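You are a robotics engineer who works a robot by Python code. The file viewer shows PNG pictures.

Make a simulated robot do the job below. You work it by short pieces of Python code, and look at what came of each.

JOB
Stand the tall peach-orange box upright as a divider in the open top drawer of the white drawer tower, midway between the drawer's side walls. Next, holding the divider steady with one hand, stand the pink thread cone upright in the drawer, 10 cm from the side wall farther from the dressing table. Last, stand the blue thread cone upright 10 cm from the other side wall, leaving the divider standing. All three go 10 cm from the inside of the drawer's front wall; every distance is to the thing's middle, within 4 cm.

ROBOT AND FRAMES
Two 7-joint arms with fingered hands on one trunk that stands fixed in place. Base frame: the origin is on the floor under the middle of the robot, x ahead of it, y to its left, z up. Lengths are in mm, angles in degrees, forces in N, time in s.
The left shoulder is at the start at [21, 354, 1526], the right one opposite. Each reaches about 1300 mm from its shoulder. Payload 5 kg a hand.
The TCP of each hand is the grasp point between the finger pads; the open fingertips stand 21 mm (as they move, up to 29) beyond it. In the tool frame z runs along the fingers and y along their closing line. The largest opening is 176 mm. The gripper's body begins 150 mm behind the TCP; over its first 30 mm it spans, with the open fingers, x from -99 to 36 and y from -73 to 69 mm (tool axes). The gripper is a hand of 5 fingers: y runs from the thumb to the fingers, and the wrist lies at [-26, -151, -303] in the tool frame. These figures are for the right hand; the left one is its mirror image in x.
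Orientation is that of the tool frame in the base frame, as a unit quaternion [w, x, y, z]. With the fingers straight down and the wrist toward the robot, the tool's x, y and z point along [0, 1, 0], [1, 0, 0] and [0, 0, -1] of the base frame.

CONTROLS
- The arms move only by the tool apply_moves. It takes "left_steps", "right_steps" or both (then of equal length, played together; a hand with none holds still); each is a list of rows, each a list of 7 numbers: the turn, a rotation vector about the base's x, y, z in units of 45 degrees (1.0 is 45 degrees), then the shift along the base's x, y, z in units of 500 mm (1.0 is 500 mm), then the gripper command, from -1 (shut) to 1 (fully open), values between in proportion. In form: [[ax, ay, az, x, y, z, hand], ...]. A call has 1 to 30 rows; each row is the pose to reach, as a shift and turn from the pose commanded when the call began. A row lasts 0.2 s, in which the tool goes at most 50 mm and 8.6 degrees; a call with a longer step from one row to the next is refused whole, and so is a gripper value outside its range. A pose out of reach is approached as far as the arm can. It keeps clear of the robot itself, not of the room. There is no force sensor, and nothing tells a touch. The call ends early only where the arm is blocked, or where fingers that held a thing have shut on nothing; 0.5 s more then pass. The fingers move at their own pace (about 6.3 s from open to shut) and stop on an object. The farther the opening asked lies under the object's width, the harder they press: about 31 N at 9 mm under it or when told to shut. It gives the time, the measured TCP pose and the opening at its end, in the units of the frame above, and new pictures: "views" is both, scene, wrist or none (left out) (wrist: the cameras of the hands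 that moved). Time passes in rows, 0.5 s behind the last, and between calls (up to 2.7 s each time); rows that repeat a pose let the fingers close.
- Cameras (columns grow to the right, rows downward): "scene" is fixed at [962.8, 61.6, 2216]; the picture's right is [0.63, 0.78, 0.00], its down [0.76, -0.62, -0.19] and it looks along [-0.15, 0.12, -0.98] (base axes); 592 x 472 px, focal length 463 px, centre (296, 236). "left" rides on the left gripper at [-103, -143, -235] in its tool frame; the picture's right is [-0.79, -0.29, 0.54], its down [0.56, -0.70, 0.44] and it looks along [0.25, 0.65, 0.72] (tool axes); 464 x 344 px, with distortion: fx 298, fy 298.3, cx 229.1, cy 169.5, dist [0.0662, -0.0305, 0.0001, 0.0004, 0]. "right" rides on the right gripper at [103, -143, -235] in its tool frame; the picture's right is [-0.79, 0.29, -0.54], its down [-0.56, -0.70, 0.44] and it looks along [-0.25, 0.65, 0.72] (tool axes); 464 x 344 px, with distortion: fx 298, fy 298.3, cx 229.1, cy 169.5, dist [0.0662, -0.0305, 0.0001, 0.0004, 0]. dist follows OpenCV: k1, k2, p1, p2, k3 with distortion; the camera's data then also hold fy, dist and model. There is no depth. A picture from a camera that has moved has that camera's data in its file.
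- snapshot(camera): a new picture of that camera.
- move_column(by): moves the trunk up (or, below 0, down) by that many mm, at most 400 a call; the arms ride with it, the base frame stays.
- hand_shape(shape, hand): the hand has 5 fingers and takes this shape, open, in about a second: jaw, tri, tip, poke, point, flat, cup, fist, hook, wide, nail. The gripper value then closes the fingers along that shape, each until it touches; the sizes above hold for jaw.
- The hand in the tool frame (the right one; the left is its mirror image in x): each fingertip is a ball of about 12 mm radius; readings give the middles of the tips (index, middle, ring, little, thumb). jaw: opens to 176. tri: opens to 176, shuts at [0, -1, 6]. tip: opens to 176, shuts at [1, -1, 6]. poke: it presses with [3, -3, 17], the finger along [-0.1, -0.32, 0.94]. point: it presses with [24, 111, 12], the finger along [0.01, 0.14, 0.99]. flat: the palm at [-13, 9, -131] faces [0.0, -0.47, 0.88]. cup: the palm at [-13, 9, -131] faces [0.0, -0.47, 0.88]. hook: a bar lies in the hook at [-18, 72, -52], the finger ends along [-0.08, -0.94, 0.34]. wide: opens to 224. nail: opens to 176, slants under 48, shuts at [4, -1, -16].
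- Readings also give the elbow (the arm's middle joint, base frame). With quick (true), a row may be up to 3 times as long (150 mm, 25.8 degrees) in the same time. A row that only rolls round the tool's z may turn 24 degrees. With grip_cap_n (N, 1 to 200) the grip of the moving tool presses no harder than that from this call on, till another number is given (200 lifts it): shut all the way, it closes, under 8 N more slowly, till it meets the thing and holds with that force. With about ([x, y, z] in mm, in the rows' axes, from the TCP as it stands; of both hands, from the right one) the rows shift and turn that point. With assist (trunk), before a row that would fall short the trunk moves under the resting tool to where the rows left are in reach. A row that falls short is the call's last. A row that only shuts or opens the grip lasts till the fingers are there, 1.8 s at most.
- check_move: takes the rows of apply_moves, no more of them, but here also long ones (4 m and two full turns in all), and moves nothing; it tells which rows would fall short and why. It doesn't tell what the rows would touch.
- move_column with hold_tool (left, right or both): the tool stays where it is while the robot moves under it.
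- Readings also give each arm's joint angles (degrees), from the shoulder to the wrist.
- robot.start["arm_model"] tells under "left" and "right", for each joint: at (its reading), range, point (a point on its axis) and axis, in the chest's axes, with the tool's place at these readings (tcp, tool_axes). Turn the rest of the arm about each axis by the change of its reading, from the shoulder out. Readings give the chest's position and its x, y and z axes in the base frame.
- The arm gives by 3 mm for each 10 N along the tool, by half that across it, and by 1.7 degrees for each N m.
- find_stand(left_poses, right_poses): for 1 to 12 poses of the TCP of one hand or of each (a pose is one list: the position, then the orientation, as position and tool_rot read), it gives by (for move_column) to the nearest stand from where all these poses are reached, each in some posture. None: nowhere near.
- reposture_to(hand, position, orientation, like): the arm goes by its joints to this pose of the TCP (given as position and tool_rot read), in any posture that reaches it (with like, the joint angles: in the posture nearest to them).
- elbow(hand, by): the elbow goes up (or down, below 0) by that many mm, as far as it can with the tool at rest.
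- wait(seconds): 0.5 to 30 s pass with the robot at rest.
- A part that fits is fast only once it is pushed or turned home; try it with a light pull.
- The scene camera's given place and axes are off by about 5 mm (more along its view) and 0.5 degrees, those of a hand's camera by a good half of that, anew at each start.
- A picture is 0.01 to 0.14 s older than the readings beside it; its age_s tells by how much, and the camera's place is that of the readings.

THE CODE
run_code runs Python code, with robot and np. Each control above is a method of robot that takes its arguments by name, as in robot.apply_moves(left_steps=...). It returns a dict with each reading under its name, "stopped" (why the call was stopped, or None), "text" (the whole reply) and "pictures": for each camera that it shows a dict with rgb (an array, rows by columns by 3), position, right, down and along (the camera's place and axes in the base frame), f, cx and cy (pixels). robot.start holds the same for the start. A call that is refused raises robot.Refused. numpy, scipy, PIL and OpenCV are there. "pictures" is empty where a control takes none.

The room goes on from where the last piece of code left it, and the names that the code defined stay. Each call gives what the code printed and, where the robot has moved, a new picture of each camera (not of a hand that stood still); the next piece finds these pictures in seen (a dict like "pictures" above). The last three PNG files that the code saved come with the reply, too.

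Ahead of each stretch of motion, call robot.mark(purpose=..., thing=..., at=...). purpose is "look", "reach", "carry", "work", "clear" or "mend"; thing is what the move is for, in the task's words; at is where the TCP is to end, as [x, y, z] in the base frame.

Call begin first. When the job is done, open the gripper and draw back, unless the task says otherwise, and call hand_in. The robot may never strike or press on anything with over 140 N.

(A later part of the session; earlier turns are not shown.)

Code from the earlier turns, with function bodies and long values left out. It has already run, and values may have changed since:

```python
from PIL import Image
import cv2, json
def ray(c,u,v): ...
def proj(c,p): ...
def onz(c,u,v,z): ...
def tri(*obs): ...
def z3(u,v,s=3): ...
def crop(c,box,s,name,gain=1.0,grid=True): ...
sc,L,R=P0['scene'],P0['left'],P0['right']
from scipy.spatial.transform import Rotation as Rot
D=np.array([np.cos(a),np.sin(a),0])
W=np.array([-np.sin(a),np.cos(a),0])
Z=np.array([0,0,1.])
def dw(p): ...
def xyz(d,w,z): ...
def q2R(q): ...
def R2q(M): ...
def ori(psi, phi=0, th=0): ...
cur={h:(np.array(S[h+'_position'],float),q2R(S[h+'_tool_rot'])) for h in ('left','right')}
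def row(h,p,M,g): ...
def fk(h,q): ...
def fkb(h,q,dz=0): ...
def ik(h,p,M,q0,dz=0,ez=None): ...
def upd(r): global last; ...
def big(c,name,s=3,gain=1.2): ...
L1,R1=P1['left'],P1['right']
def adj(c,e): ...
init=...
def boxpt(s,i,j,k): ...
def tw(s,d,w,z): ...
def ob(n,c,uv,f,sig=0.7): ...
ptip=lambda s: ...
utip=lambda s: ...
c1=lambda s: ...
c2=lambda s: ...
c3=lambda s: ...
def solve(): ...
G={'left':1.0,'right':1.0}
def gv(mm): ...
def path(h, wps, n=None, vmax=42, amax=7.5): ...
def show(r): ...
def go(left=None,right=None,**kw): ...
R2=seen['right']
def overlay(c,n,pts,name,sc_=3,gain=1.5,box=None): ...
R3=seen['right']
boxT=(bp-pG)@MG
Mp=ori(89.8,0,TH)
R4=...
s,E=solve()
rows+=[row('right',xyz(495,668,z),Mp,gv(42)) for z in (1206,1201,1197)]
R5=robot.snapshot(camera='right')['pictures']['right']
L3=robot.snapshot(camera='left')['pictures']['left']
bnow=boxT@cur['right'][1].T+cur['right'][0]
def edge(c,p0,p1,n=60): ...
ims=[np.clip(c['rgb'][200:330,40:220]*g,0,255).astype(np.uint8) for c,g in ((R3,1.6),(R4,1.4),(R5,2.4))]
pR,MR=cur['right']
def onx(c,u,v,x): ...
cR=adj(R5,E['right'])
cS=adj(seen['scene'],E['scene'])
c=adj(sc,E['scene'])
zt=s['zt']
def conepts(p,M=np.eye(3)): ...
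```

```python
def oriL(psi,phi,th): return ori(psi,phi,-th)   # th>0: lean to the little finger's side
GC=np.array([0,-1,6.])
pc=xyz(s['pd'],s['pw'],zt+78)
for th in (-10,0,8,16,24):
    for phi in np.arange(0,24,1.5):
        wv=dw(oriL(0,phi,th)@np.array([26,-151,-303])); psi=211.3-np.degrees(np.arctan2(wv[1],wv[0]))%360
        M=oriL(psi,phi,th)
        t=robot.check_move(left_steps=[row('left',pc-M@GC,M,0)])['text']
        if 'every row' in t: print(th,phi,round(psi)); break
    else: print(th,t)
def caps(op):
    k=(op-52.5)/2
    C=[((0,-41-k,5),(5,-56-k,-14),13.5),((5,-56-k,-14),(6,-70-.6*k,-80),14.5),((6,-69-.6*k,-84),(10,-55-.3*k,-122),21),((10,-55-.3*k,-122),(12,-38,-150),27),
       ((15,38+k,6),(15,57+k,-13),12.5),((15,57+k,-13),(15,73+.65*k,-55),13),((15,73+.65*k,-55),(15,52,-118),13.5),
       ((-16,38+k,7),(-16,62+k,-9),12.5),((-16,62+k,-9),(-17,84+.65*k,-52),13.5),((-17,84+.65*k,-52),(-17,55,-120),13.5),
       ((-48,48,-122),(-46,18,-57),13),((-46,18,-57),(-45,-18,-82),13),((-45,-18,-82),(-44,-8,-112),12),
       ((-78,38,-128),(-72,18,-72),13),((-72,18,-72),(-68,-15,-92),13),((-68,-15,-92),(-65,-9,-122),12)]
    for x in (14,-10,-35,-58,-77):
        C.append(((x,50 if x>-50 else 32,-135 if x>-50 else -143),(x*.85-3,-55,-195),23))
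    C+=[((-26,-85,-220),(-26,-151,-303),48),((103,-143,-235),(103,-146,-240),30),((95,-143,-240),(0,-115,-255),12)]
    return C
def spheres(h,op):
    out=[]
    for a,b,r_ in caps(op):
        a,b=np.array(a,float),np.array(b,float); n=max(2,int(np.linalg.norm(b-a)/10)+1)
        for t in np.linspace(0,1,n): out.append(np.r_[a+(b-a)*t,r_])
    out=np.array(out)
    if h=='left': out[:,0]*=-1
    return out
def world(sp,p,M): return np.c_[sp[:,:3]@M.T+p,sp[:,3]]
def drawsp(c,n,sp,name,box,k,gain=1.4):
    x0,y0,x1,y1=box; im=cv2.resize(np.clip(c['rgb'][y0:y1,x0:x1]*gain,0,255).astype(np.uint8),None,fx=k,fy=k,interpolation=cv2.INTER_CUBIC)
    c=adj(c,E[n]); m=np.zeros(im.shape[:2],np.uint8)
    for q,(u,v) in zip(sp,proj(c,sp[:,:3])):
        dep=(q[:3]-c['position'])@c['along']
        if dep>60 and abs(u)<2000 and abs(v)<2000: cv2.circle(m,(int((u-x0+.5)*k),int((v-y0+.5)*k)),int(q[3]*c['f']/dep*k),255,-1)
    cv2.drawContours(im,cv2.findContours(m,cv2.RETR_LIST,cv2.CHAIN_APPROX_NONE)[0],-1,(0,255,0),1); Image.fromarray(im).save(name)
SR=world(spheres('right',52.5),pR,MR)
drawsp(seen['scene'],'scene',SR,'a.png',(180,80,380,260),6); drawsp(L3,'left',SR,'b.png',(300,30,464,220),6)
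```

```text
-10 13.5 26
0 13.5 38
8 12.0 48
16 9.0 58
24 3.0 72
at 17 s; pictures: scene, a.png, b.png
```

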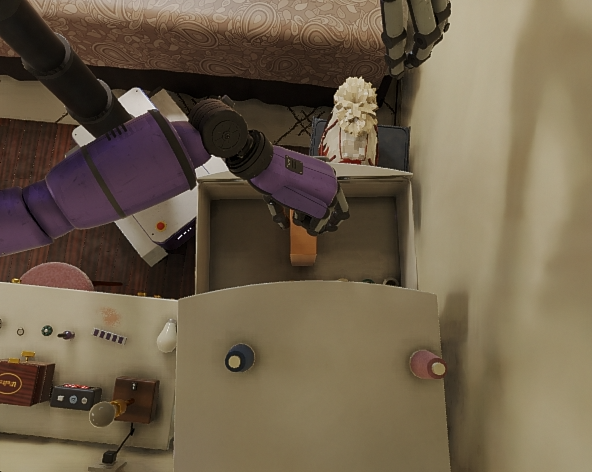

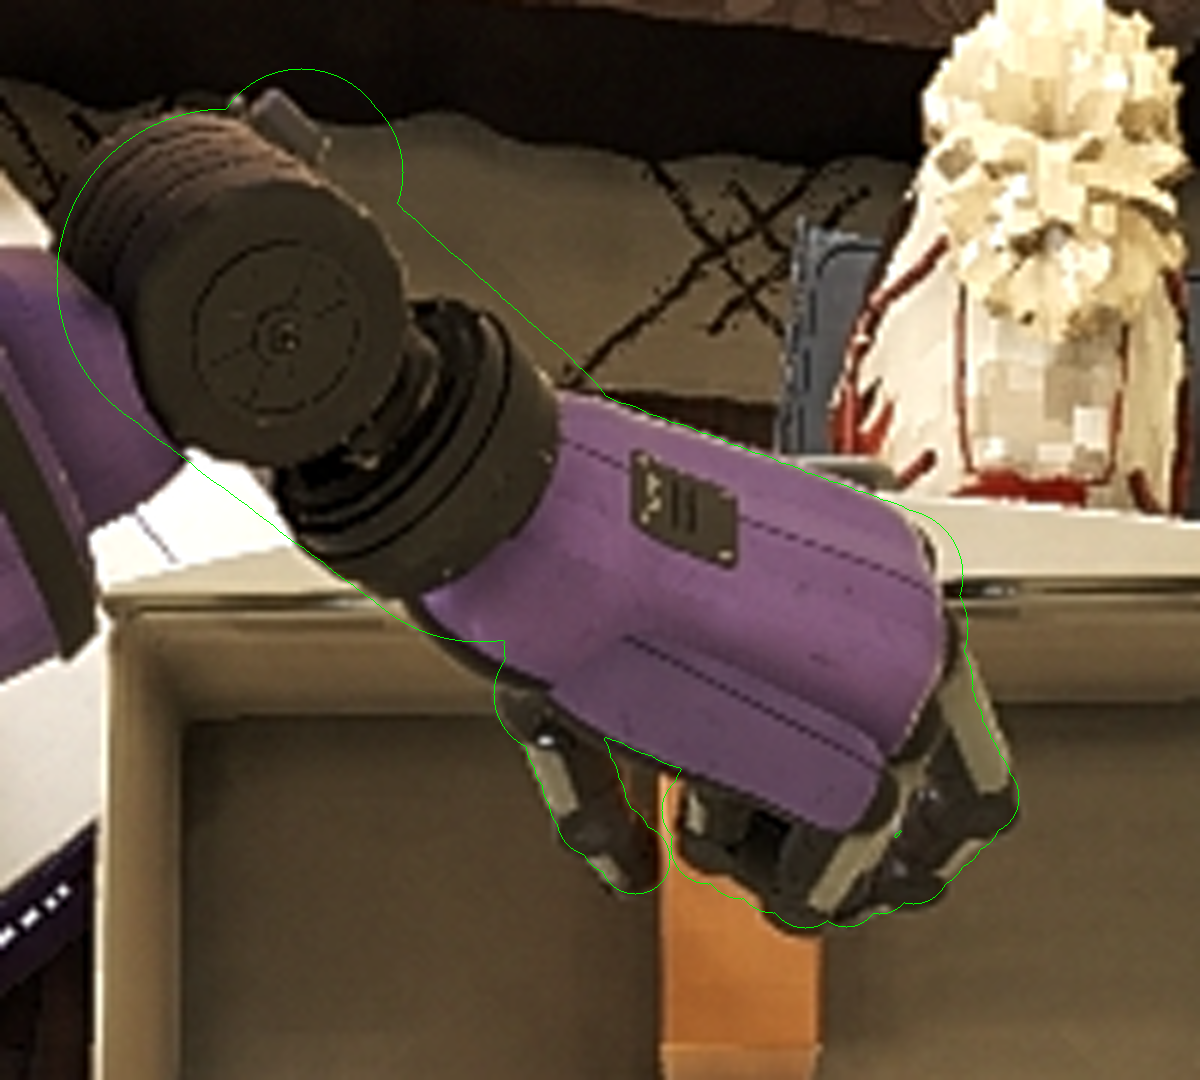

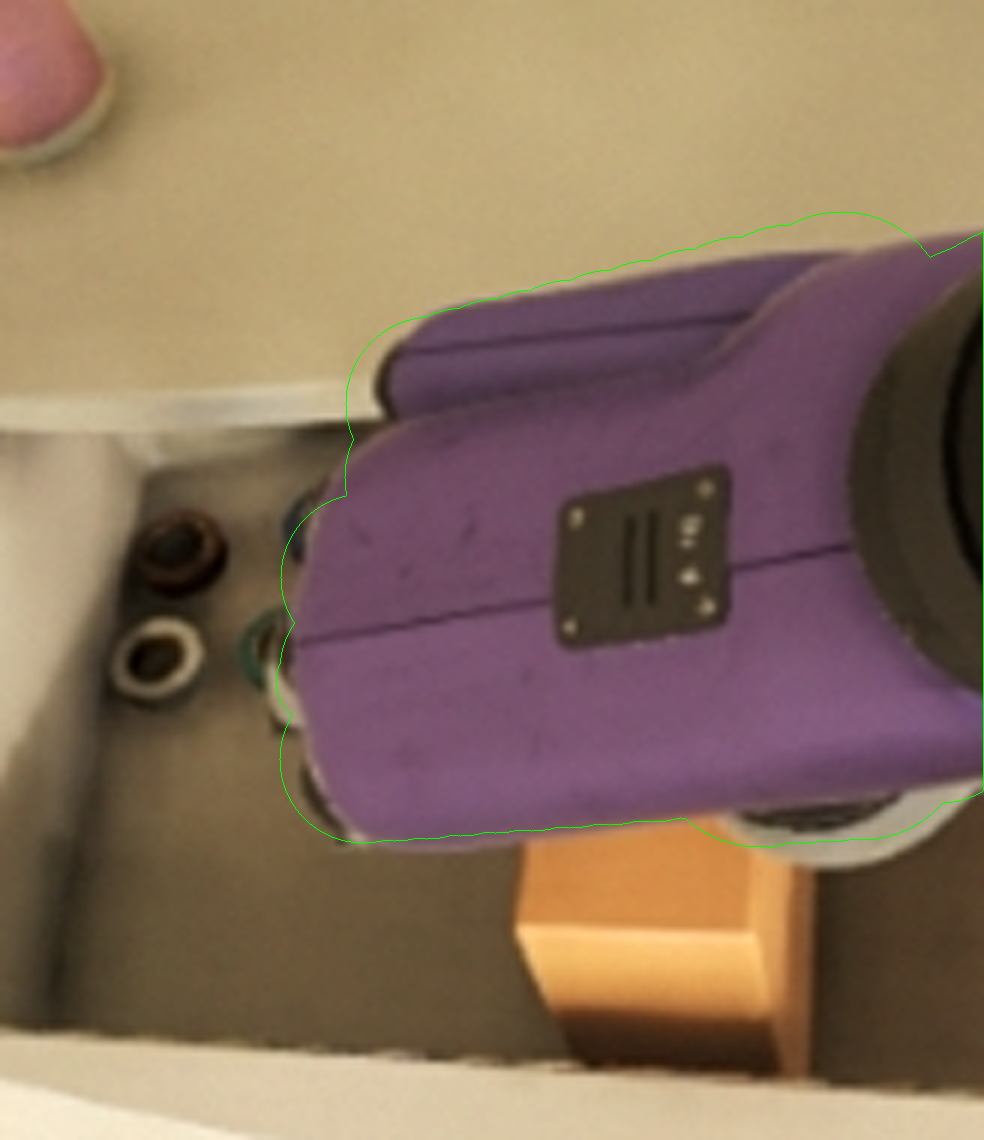

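```python
B=np.stack([D,W,Z],1)
ZF=1029.
BOXES={'front':((348,410,1000),(392,925,1195)),'sideP':((385,916,1000),(700,923,1182)),'sideM':((385,417,1000),(700,424,1182)),'top':((629,392,1195),(1062,949,1218)),'div':((414,638,1029),(573,698,1231))}
def clear(sp,other=None,boxes=BOXES):
    q=sp[:,:3]@B; out={}
    for k,(lo,hi) in boxes.items():
        lo,hi=np.array(lo),np.array(hi); e=np.maximum(lo-q,q-hi)
        out[k]=float((np.linalg.norm(np.maximum(e,0),axis=1)+np.minimum(e.max(1),0)-sp[:,3]).min())
    out['wall']=float(((1170-(q[:,0]+275)*.1195-q[:,1])*.993-sp[:,3]).min())
    if other is not None:
        from scipy.spatial.distance import cdist
        out['hand']=float((cdist(sp[:,:3],other[:,:3])-sp[:,3:4]-other[:,3]).min())
    return out
def sweep(h,op,poses,other=None):
    sp=spheres(h,op); cs=[clear(world(sp,p,M),other) for p,M in poses]
    return {k:round(min(c[k] for c in cs)) for k in cs[0]}
for th,phi in ((-8,14.5),(0,14.5),(6,13.5),(12,11.5),(16,10),(20,7),(24,4)):
    for dd in (501,509):
        best=None
        for psi in range(-60,50,10):
            for ww in (805,811,817,823,829):
                M=oriL(psi,phi,th); p=xyz(dd,ww,ZF+80)-M@GC
                c=sweep('left',60,[(p+Z*k,M) for k in (0,30,60,90,120)],SR); m=min(c.values())
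                if best is None or m>best[0]: best=(m,psi,ww,c)
        print(th,phi,dd,best)
```

```text
-8 14.5 501 (5, -50, 829, {'front': 14, 'sideP': 7, 'sideM': 330, 'top': 65, 'div': 56, 'wall': 54, 'hand': 5})
-8 14.5 509 (7, -50, 829, {'front': 21, 'sideP': 7, 'sideM': 330, 'top': 57, 'div': 56, 'wall': 53, 'hand': 7})
0 14.5 501 (12, -40, 823, {'front': 15, 'sideP': 12, 'sideM': 336, 'top': 50, 'div': 62, 'wall': 61, 'hand': 17})
0 14.5 509 (15, -30, 817, {'front': 15, 'sideP': 15, 'sideM': 337, 'top': 37, 'div': 63, 'wall': 98, 'hand': 16})
6 13.5 501 (12, -40, 811, {'front': 21, 'sideP': 12, 'sideM': 329, 'top': 44, 'div': 55, 'wall': 52, 'hand': 15})
6 13.5 509 (18, -40, 805, {'front': 29, 'sideP': 18, 'sideM': 323, 'top': 36, 'div': 49, 'wall': 57, 'hand': 18})
12 11.5 501 (11, -40, 805, {'front': 28, 'sideP': 11, 'sideM': 325, 'top': 37, 'div': 51, 'wall': 39, 'hand': 12})
12 11.5 509 (12, -50, 805, {'front': 48, 'sideP': 17, 'sideM': 319, 'top': 21, 'div': 45, 'wall': 19, 'hand': 12})
16 10 501 (8, -40, 805, {'front': 33, 'sideP': 8, 'sideM': 326, 'top': 28, 'div': 52, 'wall': 27, 'hand': 13})
16 10 509 (8, -50, 805, {'front': 53, 'sideP': 15, 'sideM': 320, 'top': 8, 'div': 46, 'wall': 9, 'hand': 12})
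20 7 501 (7, -40, 805, {'front': 40, 'sideP': 7, 'sideM': 326, 'top': 15, 'div': 52, 'wall': 17, 'hand': 13})
20 7 509 (7, -40, 805, {'front': 48, 'sideP': 7, 'sideM': 326, 'top': 7, 'div': 52, 'wall': 16, 'hand': 20})
24 4 501 (3, -40, 805, {'front': 48, 'sideP': 6, 'sideM': 326, 'top': 3, 'div': 52, 'wall': 7, 'hand': 13})
24 4 509 (-1, -30, 805, {'front': 44, 'sideP': -1, 'sideM': 334, 'top': 12, 'div': 60, 'wall': 21, 'hand': 27})
at 17 s; pictures: none, as the robot has not moved
```

```python
A=np.zeros((2,2));b=np.zeros(2); ls=[]
for c,uv in ((R1,z3(400,55)),(R4,z3(1160,820)),(R5,z3(1175,805)),(R2,z3(805,597))):
    o,d=ray(adj(c,E['right']),*uv); o=dw(o)[:2]; d=dw(d)[:2]; d/=np.linalg.norm(d); M_=np.eye(2)-np.outer(d,d); A+=M_; b+=M_@o; ls.append((o,d))
cn=np.linalg.solve(A,b); print('room corner',cn,[round(float(d[0]*(cn-o)[1]-d[1]*(cn-o)[0]),1) for o,d in ls],'model wall there',1170-(cn[0]+275)*.1195)
print('wall base',dw(onz(adj(sc,E['scene']),395,124,0)),dw(onz(adj(sc,E['scene']),400,124,80)))
PHI,THL=14.5,3
Mk=oriL(41,PHI,THL); pk=xyz(s['pd'],s['pw'],zt+79)-Mk@GC
Ml=oriL(-37,PHI,THL); pl=xyz(503,816,ZF+79)-Ml@GC
print('pick',dw(pk),sweep('left',85,[(pk,Mk)],SR)); print('place',dw(pl),sweep('left',60,[(pl+Z*k,Ml) for k in range(0,240,20)],SR))
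pre=pk-Mk[:,2]*75
print('pre',dw(pre))
t=robot.check_move(left_steps=[row('left',pre,Mk,0),row('left',pk,Mk,0),row('left',pk+xyz(-15,-10,25),Mk,0),row('left',xyz(520,825,1335),Ml,0),row('left',pl,Ml,0)])['text']; print(t)
q=np.array(last['left_joint angles'])
for p,M in ((pre,Mk),(pk,Mk),(xyz(520,825,1335),Ml),(pl,Ml)):
    q,e=ik('left',p,M,q,0,1560); print(q,round(e,1))
for h in ('left','right'): print(h,fkb(h,last[h+'_joint angles'])[0]-cur[h][0], last['chest position'])
```

```text
room corner [1190.6 1008.4] [-0.4, 5.3, -6.4, 1.5] model wall there 994.8644024145932
wall base [-281.5 1180.3    0. ] [-244.6 1185.6   80. ]
pick [ 808.3  907.  1302.8] {'front': 363, 'sideP': 117, 'sideM': 396, 'top': 52, 'div': 234, 'wall': 47, 'hand': 171}
place [ 502.8  816.6 1114.1] {'front': 16, 'sideP': 10, 'sideM': 334, 'top': 44, 'div': 60, 'wall': 65, 'hand': 18}
pre [ 791.7  897.6 1375.3]
every row is in reach
left fingertips at the last pose, as now bent (base frame): [[912.0, 239.0, 1136.0], [941.0, 246.0, 1133.0], [969.0, 255.0, 1139.0], [993.0, 273.0, 1167.0], [869.0, 429.0, 1086.0]]
[ 78.6   7.3 -51.1  36.4  31.2 -53.9  30.9] 0.0
[ 78.5   1.1 -48.1  20.8  29.9 -43.4  26.1] 0.0
[ 77.7  36.1 -67.9  50.8 120.6 -74.  -66.1] 0.0
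[  82.1   31.8 -117.3   43.1  168.7  -58.2  -95.8] 0.0
left [-19.6  -0.7   8.1] [23.6, 0.3, 1635.6]
right [-14.7   0.    9.8] [23.6, 0.3, 1635.6]
at 17 s; pictures: scene
```

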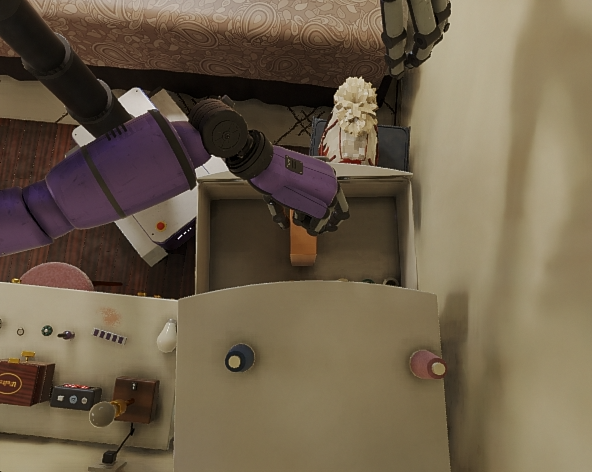

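```python
robot.mark(purpose='reach',thing='pink thread cone',at=[float(v) for v in pk])
r=robot.hand_shape(shape='tri',hand='left'); upd(r); print('right before',dw(cur['right'][0]))
rows=path('left',[(xyz(690,875,1425),oriL(41,12,THL),gv(90)),(pre,Mk,gv(80))],n=20)
rr=[[0,0,0,0,0,-2.5/500,G['right']]]*len(rows)
r=go(left=rows,right=rr)
if r:
    L4=robot.snapshot(camera='left')['pictures']['left']
    overlay(L4,'left',conepts(xyz(s['pd'],s['pw'],zt)),'a.png',3,1.3)
    print(Rot.from_matrix(cur['right'][1]@Mp.T).as_rotvec(degrees=True),Rot.from_matrix(cur['left'][1]@Mk.T).as_rotvec(degrees=True))
```

```text
right before [ 494.   668.3 1199. ]
stopped None t 22.8
left dw [ 791.1  895.3 1376.3] open 81.0 q [76.9, 10.2, -50.5, 45.1, 29.4, -58.5, 33.8] elbow dw [ 146.2  641.4 1546.8]
   tips [[-13.9, 53.4, 7.4], [15.0, 52.7, 6.9], [43.3, -11.7, -97.3], [64.6, -14.5, -107.6], [-0.6, -53.3, 4.8]]
right dw [ 493.8  668.4 1198.6] open 52.4 q [81.7, -4.8, -96.7, 76.4, -138.4, 63.5, -144.8] elbow dw [ 571.5   94.  1559.8]
   tips [[15.3, 37.5, 6.0], [-14.9, 36.8, 5.8], [-44.6, -6.9, -113.6], [-65.1, -8.6, -122.6], [-0.9, -41.2, 5.6]]
[-0.2  0.1 -0.5] [0.2 0.4 0.2]
at 23 s; pictures: scene, left, a.png
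```

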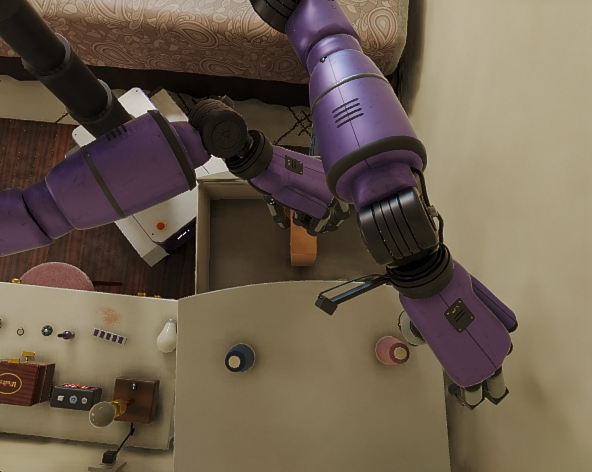

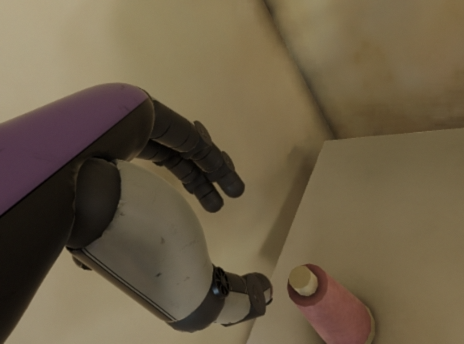

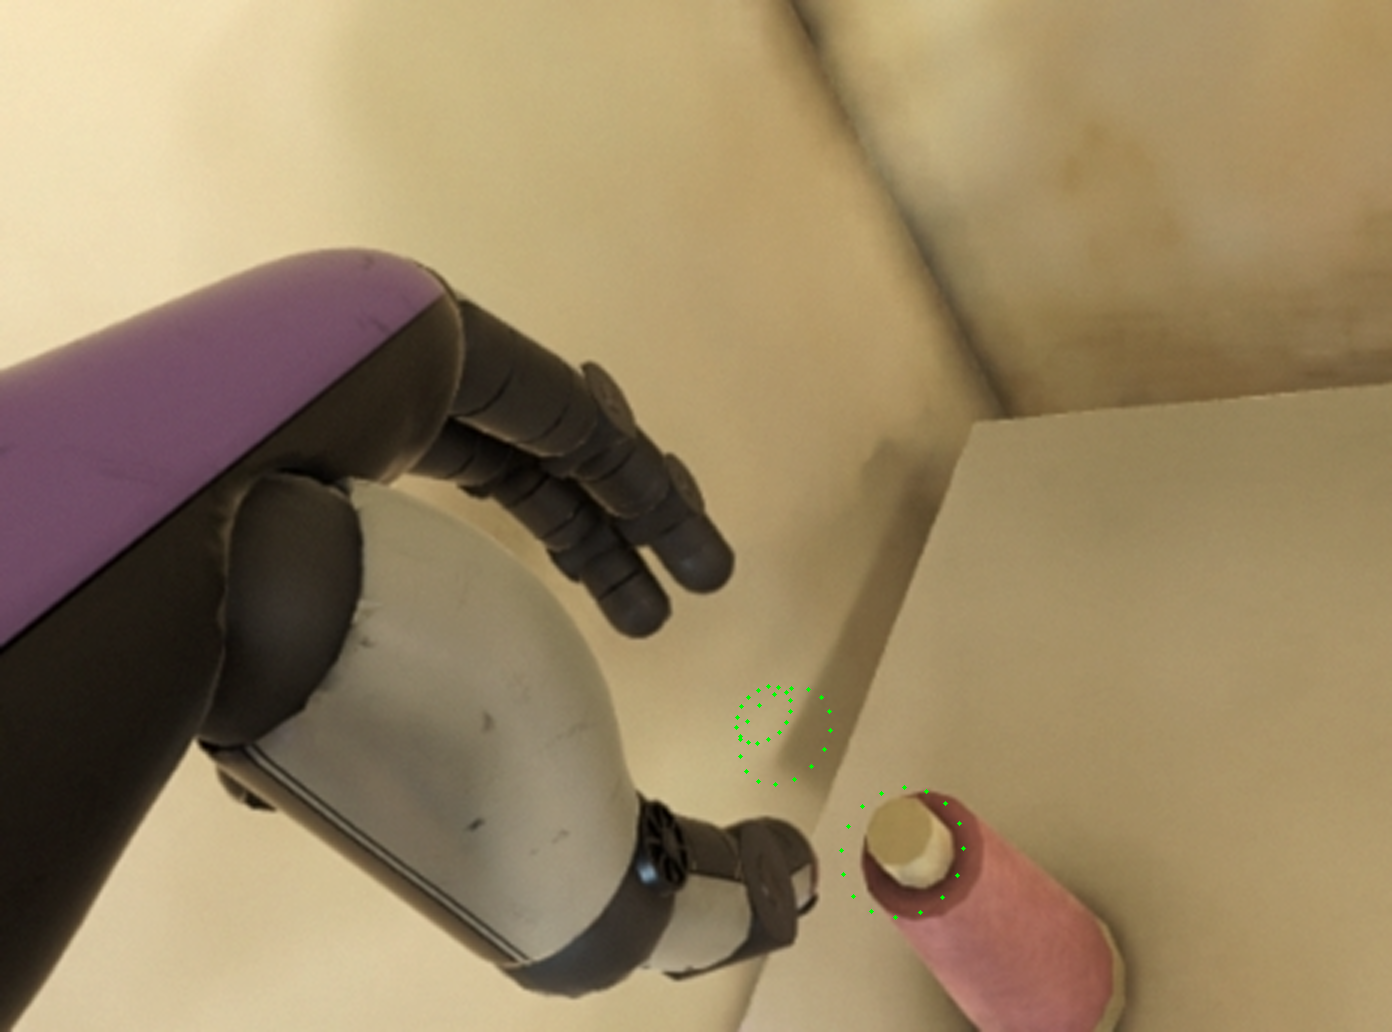

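```python
sc3=robot.snapshot(camera='scene')['pictures']['scene']; L4=robot.snapshot(camera='left')['pictures']['left']
crop(sc3,(350,290,470,400),8,'a.png',1.3)
p,e=tri((adj(sc3,E['scene']),399.7,352.6),(adj(L4,E['left']),*z3(898,832))); print(dw(p),e)
print(dw(onz(adj(L4,E['left']),*z3(898,832),zt+115)),dw(onz(adj(sc3,E['scene']),399.7,352.6,zt+115)))
overlay(L4,'left',conepts([p[0],p[1],zt])+[tw(s,s['td1'],s['tw1'],zt)]+[cur['left'][0]+cur['left'][1]@np.array(t) for t in last['left_fingertips']],'b.png',3,1.3)
print('tips',[dw(cur['left'][0]+cur['left'][1]@np.array(t)) for t in last['left_fingertips']])
```

```text
[ 777.7  835.  1342.5] [0.6, 0.6]
[ 780.2  841.2 1332.8] [ 778.8  836.8 1332.8]
tips [array([ 840.3,  920.4, 1382.8]), array([ 820.7,  941.6, 1381.8]), array([ 733.2,  908.1, 1465.6]), array([ 714.9,  921. , 1473.8]), array([ 754. ,  860.9, 1358.7])]
at 23 s; pictures: a.png, b.png
```

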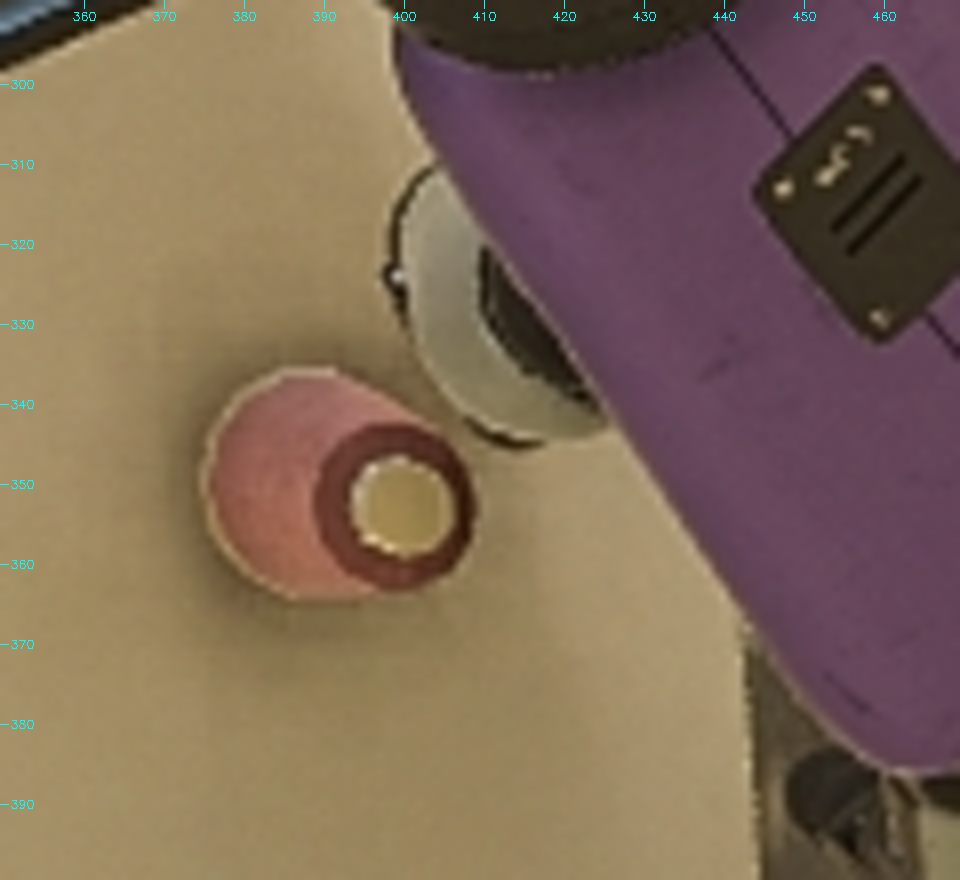

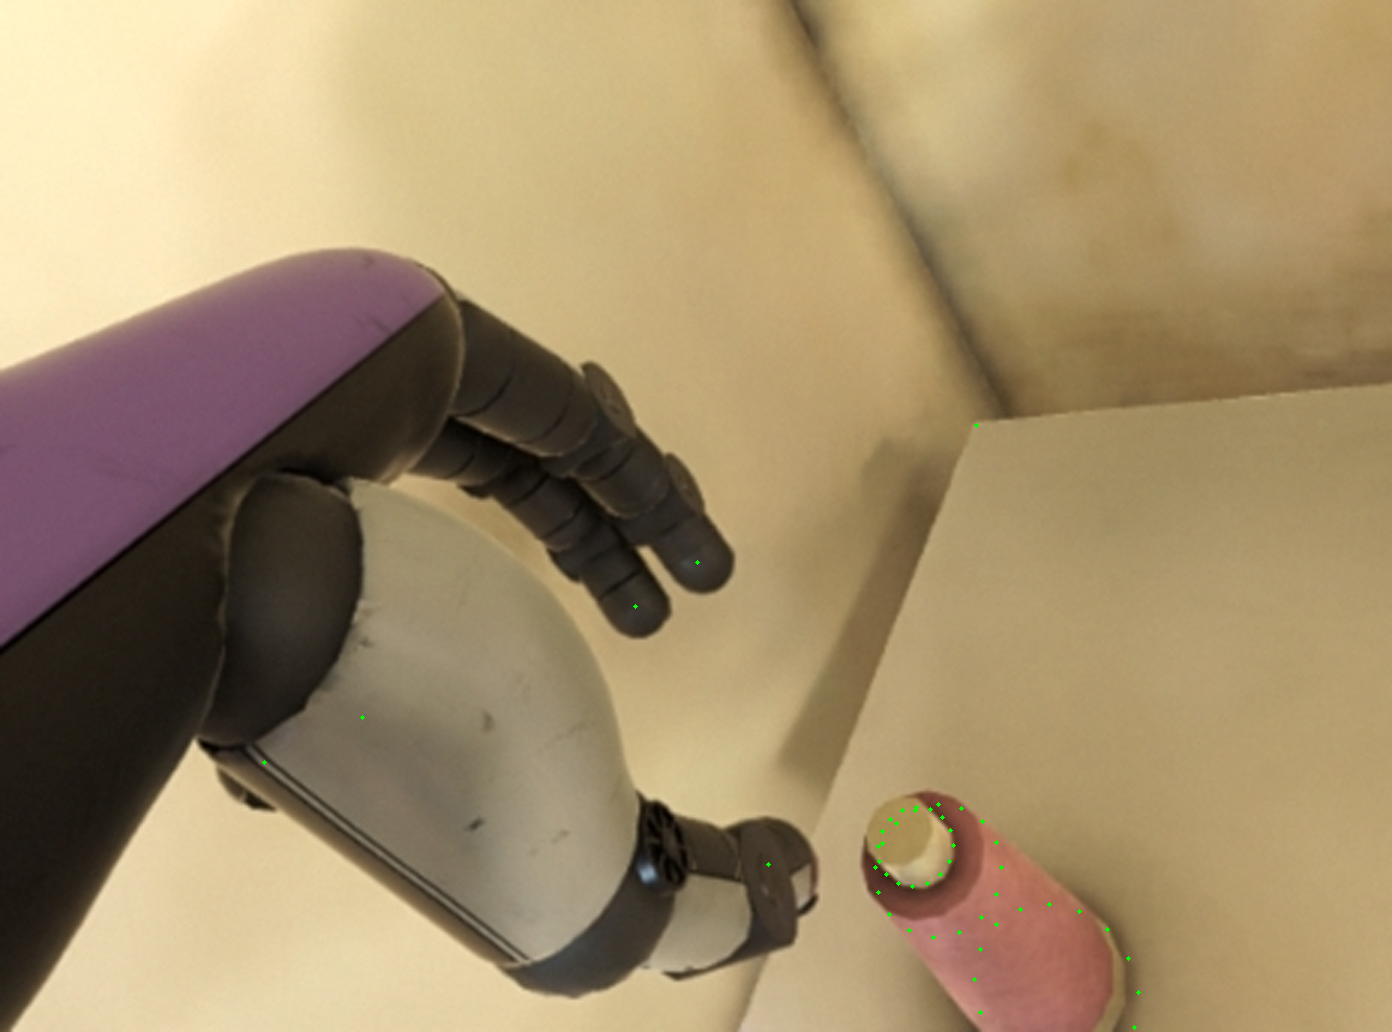

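```python
init['qd']=779;init['qw']=838
qtip=lambda s:xyz(s['qd'],s['qw'],s['zt']+s['ch'])
ob('scene',sc3,(400,352.7),qtip,.5); ob('left',L4,z3(898,832),qtip,.6)
ob('left',L4,z3(973,421),lambda s:tw(s,s['td1'],s['tw1'],s['zt']))
for t,uv in zip(last['left_fingertips'][:2],(z3(704,563),z3(640,607))):
    ob('left',L4,uv,lambda s,p=cur['left'][0]+cur['left'][1]@np.array(t):p,1.2)
ob('right',R5,z3(713,64),c3)
s,E=solve(); zt=s['zt']
print(dw(onz(adj(L4,E['left']),*z3(898,832),zt+s['ch'])))
for th,phi in ((0,6),(4,6),(8,6),(4,9)):
    for dd in (495,501,507):
        best=None
        for psi in range(-50,30,10):
            for ww in (807,811,815,819,823):
                M=oriL(psi,phi,th); p=xyz(dd,ww,ZF+82)-M@GC
                c=sweep('left',60,[(p+Z*k,M) for k in (0,30,60,90,120)],SR); m=min(c.values())
                if best is None or m>best[0]: best=(m,psi,ww,c)
        print(th,phi,dd,best)
```

```text
{'zt': (1217.7, 1.9), 'bd': (757.8, 1.1), 'bw': (641.2, 1.3), 'ba': (-7.2, 0.3), 'bl': (157.8, 0.8), 'bt': (58.2, 0.6), 'bh': (201.7, 1.2), 'pd': (809.8, 1.5), 'pw': (910.6, 2.0), 'ud': (788.2, 1.1), 'uw': (530.4, 1.3), 'ch': (115.4, 1.3), 'td0': (666.2, 1.2), 'td1': (1063.3, 1.8), 'tw0': (393.9, 1.4), 'tw1': (951.7, 2.0), 'fd': (383.5, 1.0), 'fw': (926.4, 2.0), 'fz': (1193.2, 2.1), 'zf': (1028.1, 4.2), 'dd0': (390.7, 2.2), 'dw0': (424.7, 2.4), 'dw1': (920.6, 2.9), 'rot': (-0.2, 0.1), 's0d': (629.9, 1.3), 's0w': (889.6, 2.1), 's0z': (1048.1, 3.0), 's1d': (630.5, 1.4), 's1w': (768.5, 1.7), 's1z': (1044.8, 3.1), 's2d': (629.5, 12.2), 's2w': (707.3, 3.4), 's2z': (1050.6, 17.7), 's3d': (631.4, 5.0), 's3w': (638.6, 1.8), 's3z': (1047.3, 7.7), 'e0': (495.5, 2.7), 'e1': (548.5, 1.6), 'e2': (585.5, 1.8), 'e3': (562.7, 3.0), 'qd': (779.5, 1.1), 'qw': (841.2, 1.7)}
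{'scene': [4.51, 3.0, -7.92, 0.18, 0.26, -0.0], 'left': [0.02, -1.18, -2.06, -0.22, -0.21, 0.2], 'right': [0.16, -1.21, -3.78, -0.24, -0.19, 0.01]}
cost 31.767609550228702 max 2.2699772832857263 44
[ 779.4  841.5 1333.1]
0 6 495 (10, -30, 819, {'front': 10, 'sideP': 23, 'sideM': 334, 'top': 42, 'div': 60, 'wall': 114, 'hand': 11})
0 6 501 (16, -30, 823, {'front': 16, 'sideP': 20, 'sideM': 338, 'top': 36, 'div': 64, 'wall': 109, 'hand': 18})
0 6 507 (20, -30, 823, {'front': 22, 'sideP': 20, 'sideM': 338, 'top': 30, 'div': 64, 'wall': 108, 'hand': 21})
4 6 495 (16, -40, 823, {'front': 21, 'sideP': 16, 'sideM': 333, 'top': 45, 'div': 59, 'wall': 67, 'hand': 18})
4 6 501 (19, -40, 819, {'front': 27, 'sideP': 19, 'sideM': 329, 'top': 39, 'div': 55, 'wall': 70, 'hand': 19})
4 6 507 (22, -30, 811, {'front': 25, 'sideP': 22, 'sideM': 330, 'top': 28, 'div': 56, 'wall': 102, 'hand': 22})
8 6 495 (16, -30, 807, {'front': 16, 'sideP': 18, 'sideM': 330, 'top': 37, 'div': 56, 'wall': 89, 'hand': 16})
8 6 501 (18, -30, 807, {'front': 22, 'sideP': 18, 'sideM': 330, 'top': 31, 'div': 56, 'wall': 88, 'hand': 21})
8 6 507 (18, -40, 811, {'front': 37, 'sideP': 18, 'sideM': 325, 'top': 30, 'div': 51, 'wall': 61, 'hand': 20})
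4 9 495 (15, -40, 819, {'front': 18, 'sideP': 15, 'sideM': 332, 'top': 47, 'div': 58, 'wall': 63, 'hand': 16})
4 9 501 (16, -40, 815, {'front': 24, 'sideP': 18, 'sideM': 328, 'top': 41, 'div': 54, 'wall': 67, 'hand': 16})
4 9 507 (19, -30, 811, {'front': 21, 'sideP': 19, 'sideM': 332, 'top': 31, 'div': 58, 'wall': 96, 'hand': 21})
at 23 s; pictures: none, as the robot has not moved
```

```python
BOXES['sideP']=((385,919,1000),(700,926,1182)); BOXES['sideM']=((385,418,1000),(700,426,1182))
PHI,THL=6.5,3
Mk=oriL(35,PHI,THL); pk=xyz(s['qd'],s['qw'],zt+81)-Mk@GC
robot.mark(purpose='reach',thing='pink thread cone',at=[float(v) for v in pk])
rows=path('left',[(pk-Mk[:,2]*52,Mk,gv(80)),(pk,Mk,gv(70))],n=8)
r=go(left=rows)
if r:
    L5=robot.snapshot(camera='left')['pictures']['left']
    overlay(L5,'left',conepts(xyz(s['qd'],s['qw'],zt)),'a.png',3,1.3); print(dw(pk))
```

```text
stopped None t 25.0
left dw [ 779.8  841.5 1305.3] open 69.6 q [73.9, 9.5, -50.4, 45.3, 36.1, -60.7, 26.5] elbow dw [ 144.7  631.5 1521. ]
   tips [[-15.2, 47.0, 6.7], [14.8, 48.2, 7.3], [43.3, -11.7, -97.3], [63.6, -14.1, -108.4], [0.7, -48.5, 4.7]]
right dw [ 493.8  668.4 1198.6] open 52.4 q [81.7, -4.7, -96.7, 76.4, -138.4, 63.4, -144.9] elbow dw [ 571.5   94.  1559.8]
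   tips [[15.3, 37.5, 6.0], [-14.9, 36.8, 5.8], [-44.6, -6.9, -113.6], [-65.1, -8.6, -122.6], [0.2, -40.7, 4.3]]
[ 779.6  841.7 1304.8]
at 25 s; pictures: scene, left, a.png
```

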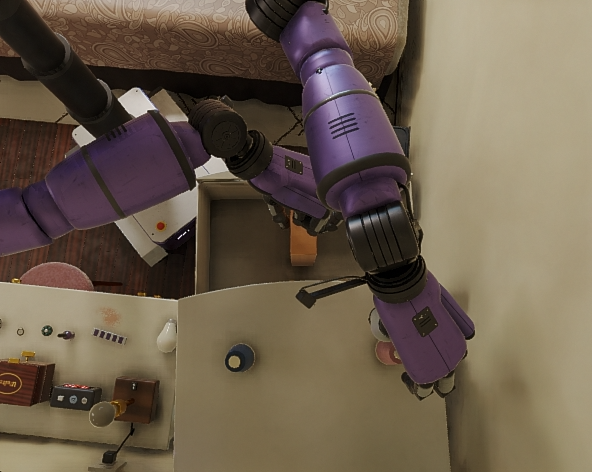

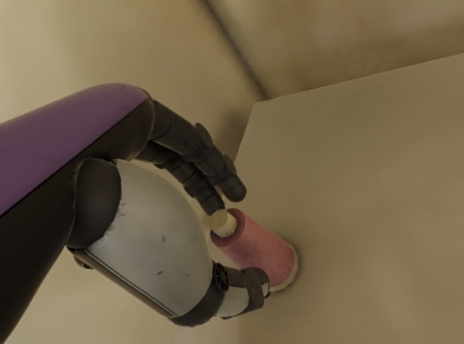

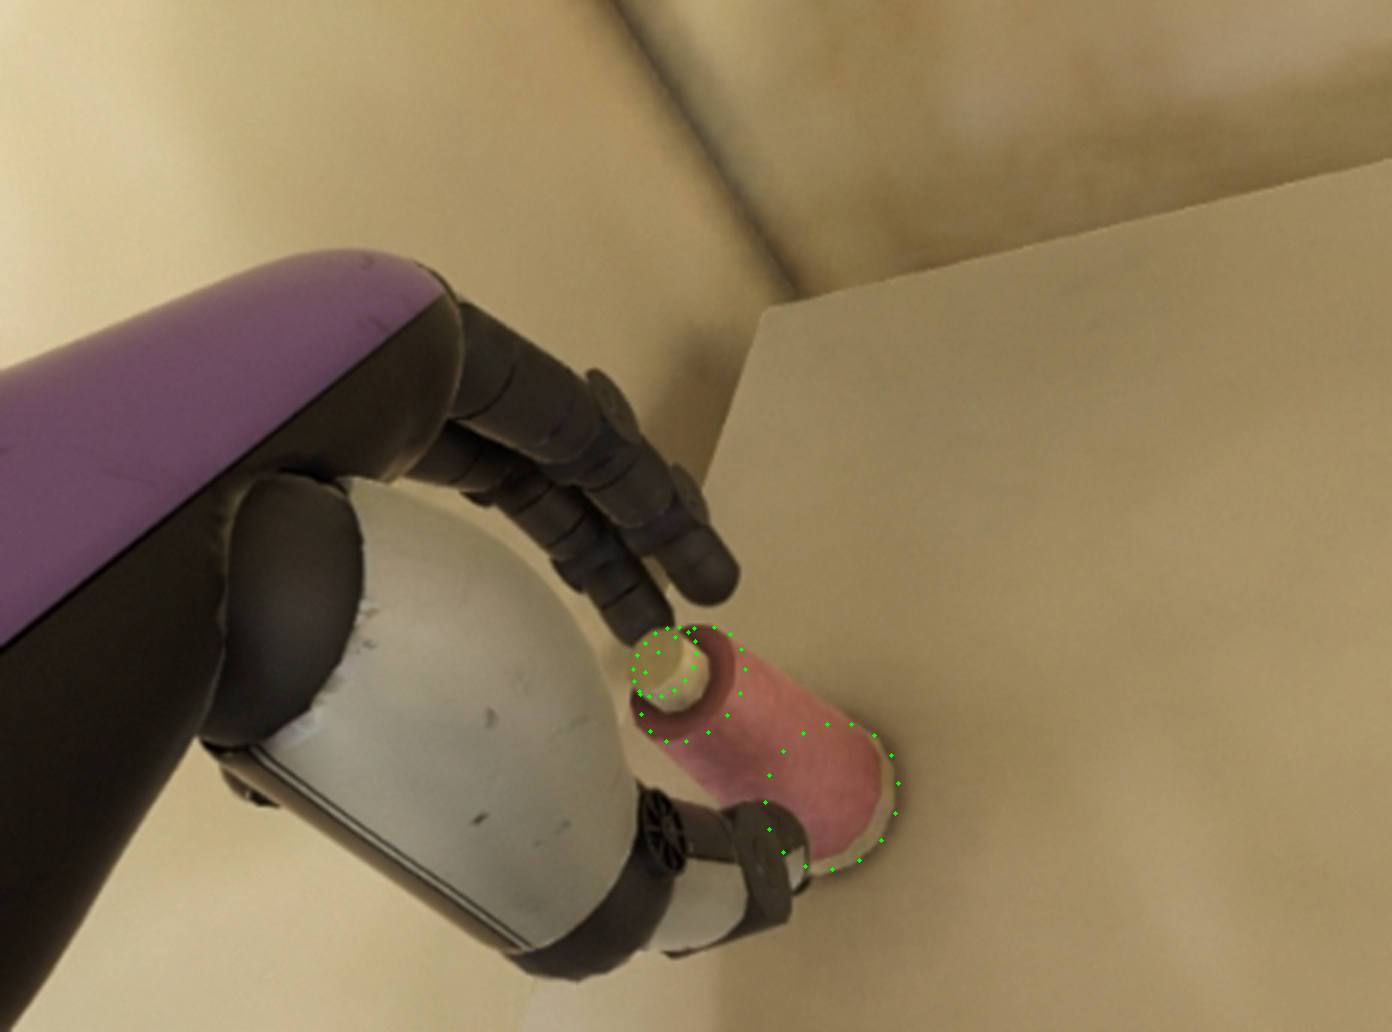

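```python
r=go(left=[[0,0,0,0,0,0,gv(26)]],grip_cap_n=13)
L6=robot.snapshot(camera='left')['pictures']['left']
overlay(L6,'left',conepts(xyz(s['qd'],s['qw'],zt)),'a.png',6,1.5,(160,150,330,330))
```

```text
stopped None t 27.3
left dw [ 779.7  842.6 1304.4] open 34.6 q [73.8, 9.7, -50.3, 45.6, 36.1, -60.7, 26.6] elbow dw [ 146.8  631.2 1520.8]
   tips [[-14.9, 28.7, 6.7], [14.7, 28.5, 6.8], [43.1, -10.4, -113.6], [65.3, -9.4, -122.9], [-0.4, -31.2, 4.9]]
right dw [ 494.   668.3 1198.6] open 52.4 q [81.7, -4.7, -96.7, 76.4, -138.4, 63.4, -145.0] elbow dw [ 571.5   94.  1559.8]
   tips [[15.3, 37.5, 6.0], [-14.9, 36.8, 5.8], [-44.6, -6.9, -113.6], [-65.1, -8.6, -122.6], [0.2, -40.7, 4.3]]
at 27 s; pictures: scene, left, a.png
```

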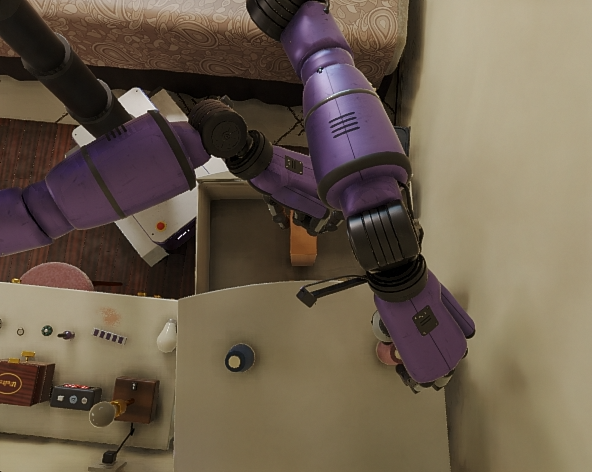

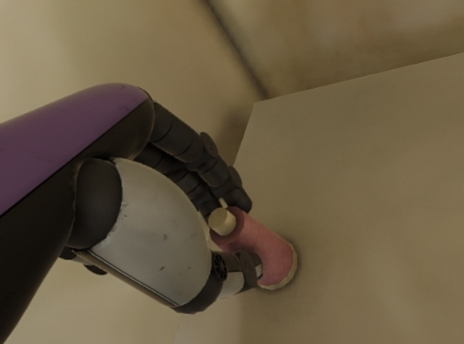

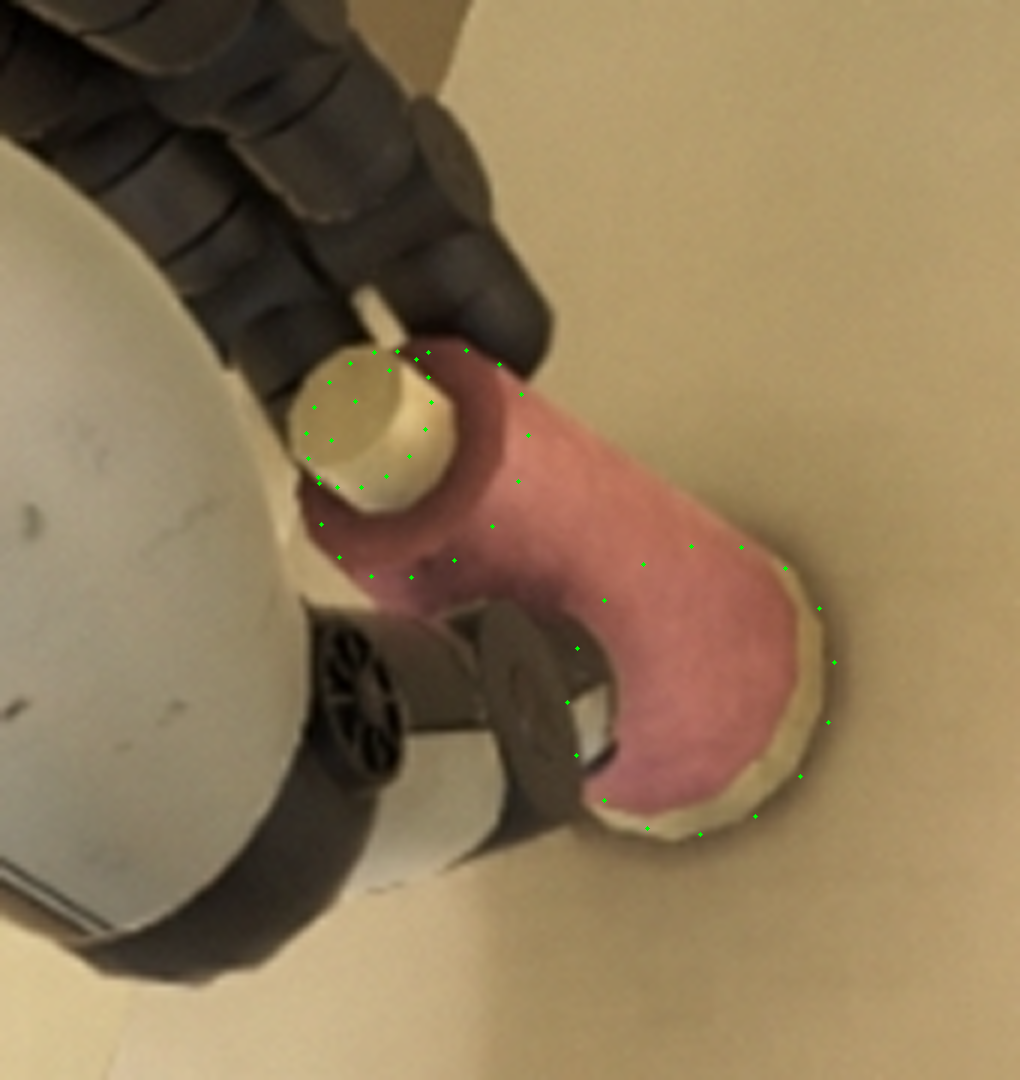

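```python
pK,MK=cur['left']; coneT=(np.array(conepts(xyz(s['qd'],s['qw'],zt)))-pK)@MK
Ml=oriL(-33,PHI,THL); pl=xyz(499,820,zt-187.5+81)-Ml@GC
g=gv(26)
rows=path('left',[(xyz(772,842,1332),oriL(32,PHI,THL),g),(xyz(610,836,1342),oriL(-12,PHI,THL),g),(xyz(520,826,1325),Ml,g),(xyz(502,823,1262),Ml,g)],n=15)
def poses(h,rows): return [(cur[h][0]+np.array(r_[3:6])*500,Rot.from_rotvec(np.array(r_[:3])*45,degrees=True).as_matrix()@cur[h][1]) for r_ in rows]
c=sweep('left',36,poses('left',rows),SR); print(c, sweep('left',58,[(pl+Z*k,Ml) for k in range(0,200,20)],SR))
if min(c.values())>12:
    robot.mark(purpose='carry',thing='pink thread cone',at=[float(v) for v in pl])
    r=go(left=rows)
    if r:
        L7=robot.snapshot(camera='left')['pictures']['left']; R7=robot.snapshot(camera='right')['pictures']['right']
        cn_=coneT@cur['left'][1].T+cur['left'][0]
        overlay(L7,'left',cn_,'a.png',3,1.3); overlay(R7,'right',cn_,'b.png',3,1.3)
```

```text
{'front': 86, 'sideP': 93, 'sideM': 360, 'top': 75, 'div': 87, 'wall': 81, 'hand': 26} {'front': 18, 'sideP': 19, 'sideM': 334, 'top': 39, 'div': 62, 'wall': 90, 'hand': 20}
stopped None t 31.4
left dw [ 500.   822.2 1262.7] open 34.4 q [59.9, 31.3, -35.2, 62.2, 86.2, -84.4, -54.3] elbow dw [ -37.9  723.4 1444.7]
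   tips [[-14.9, 28.7, 6.7], [14.7, 28.5, 6.8], [43.9, -7.9, -113.5], [65.2, -9.7, -122.7], [-0.4, -31.2, 4.9]]
right dw [ 493.7  668.5 1198.2] open 52.4 q [81.7, -4.8, -96.7, 76.3, -138.4, 63.4, -144.9] elbow dw [ 574.3   94.2 1560.6]
   tips [[15.3, 37.5, 6.0], [-14.9, 36.8, 5.8], [-44.6, -6.9, -113.6], [-65.1, -8.6, -122.6], [0.2, -40.7, 4.3]]
at 31 s; pictures: scene, left, a.png, b.png
```

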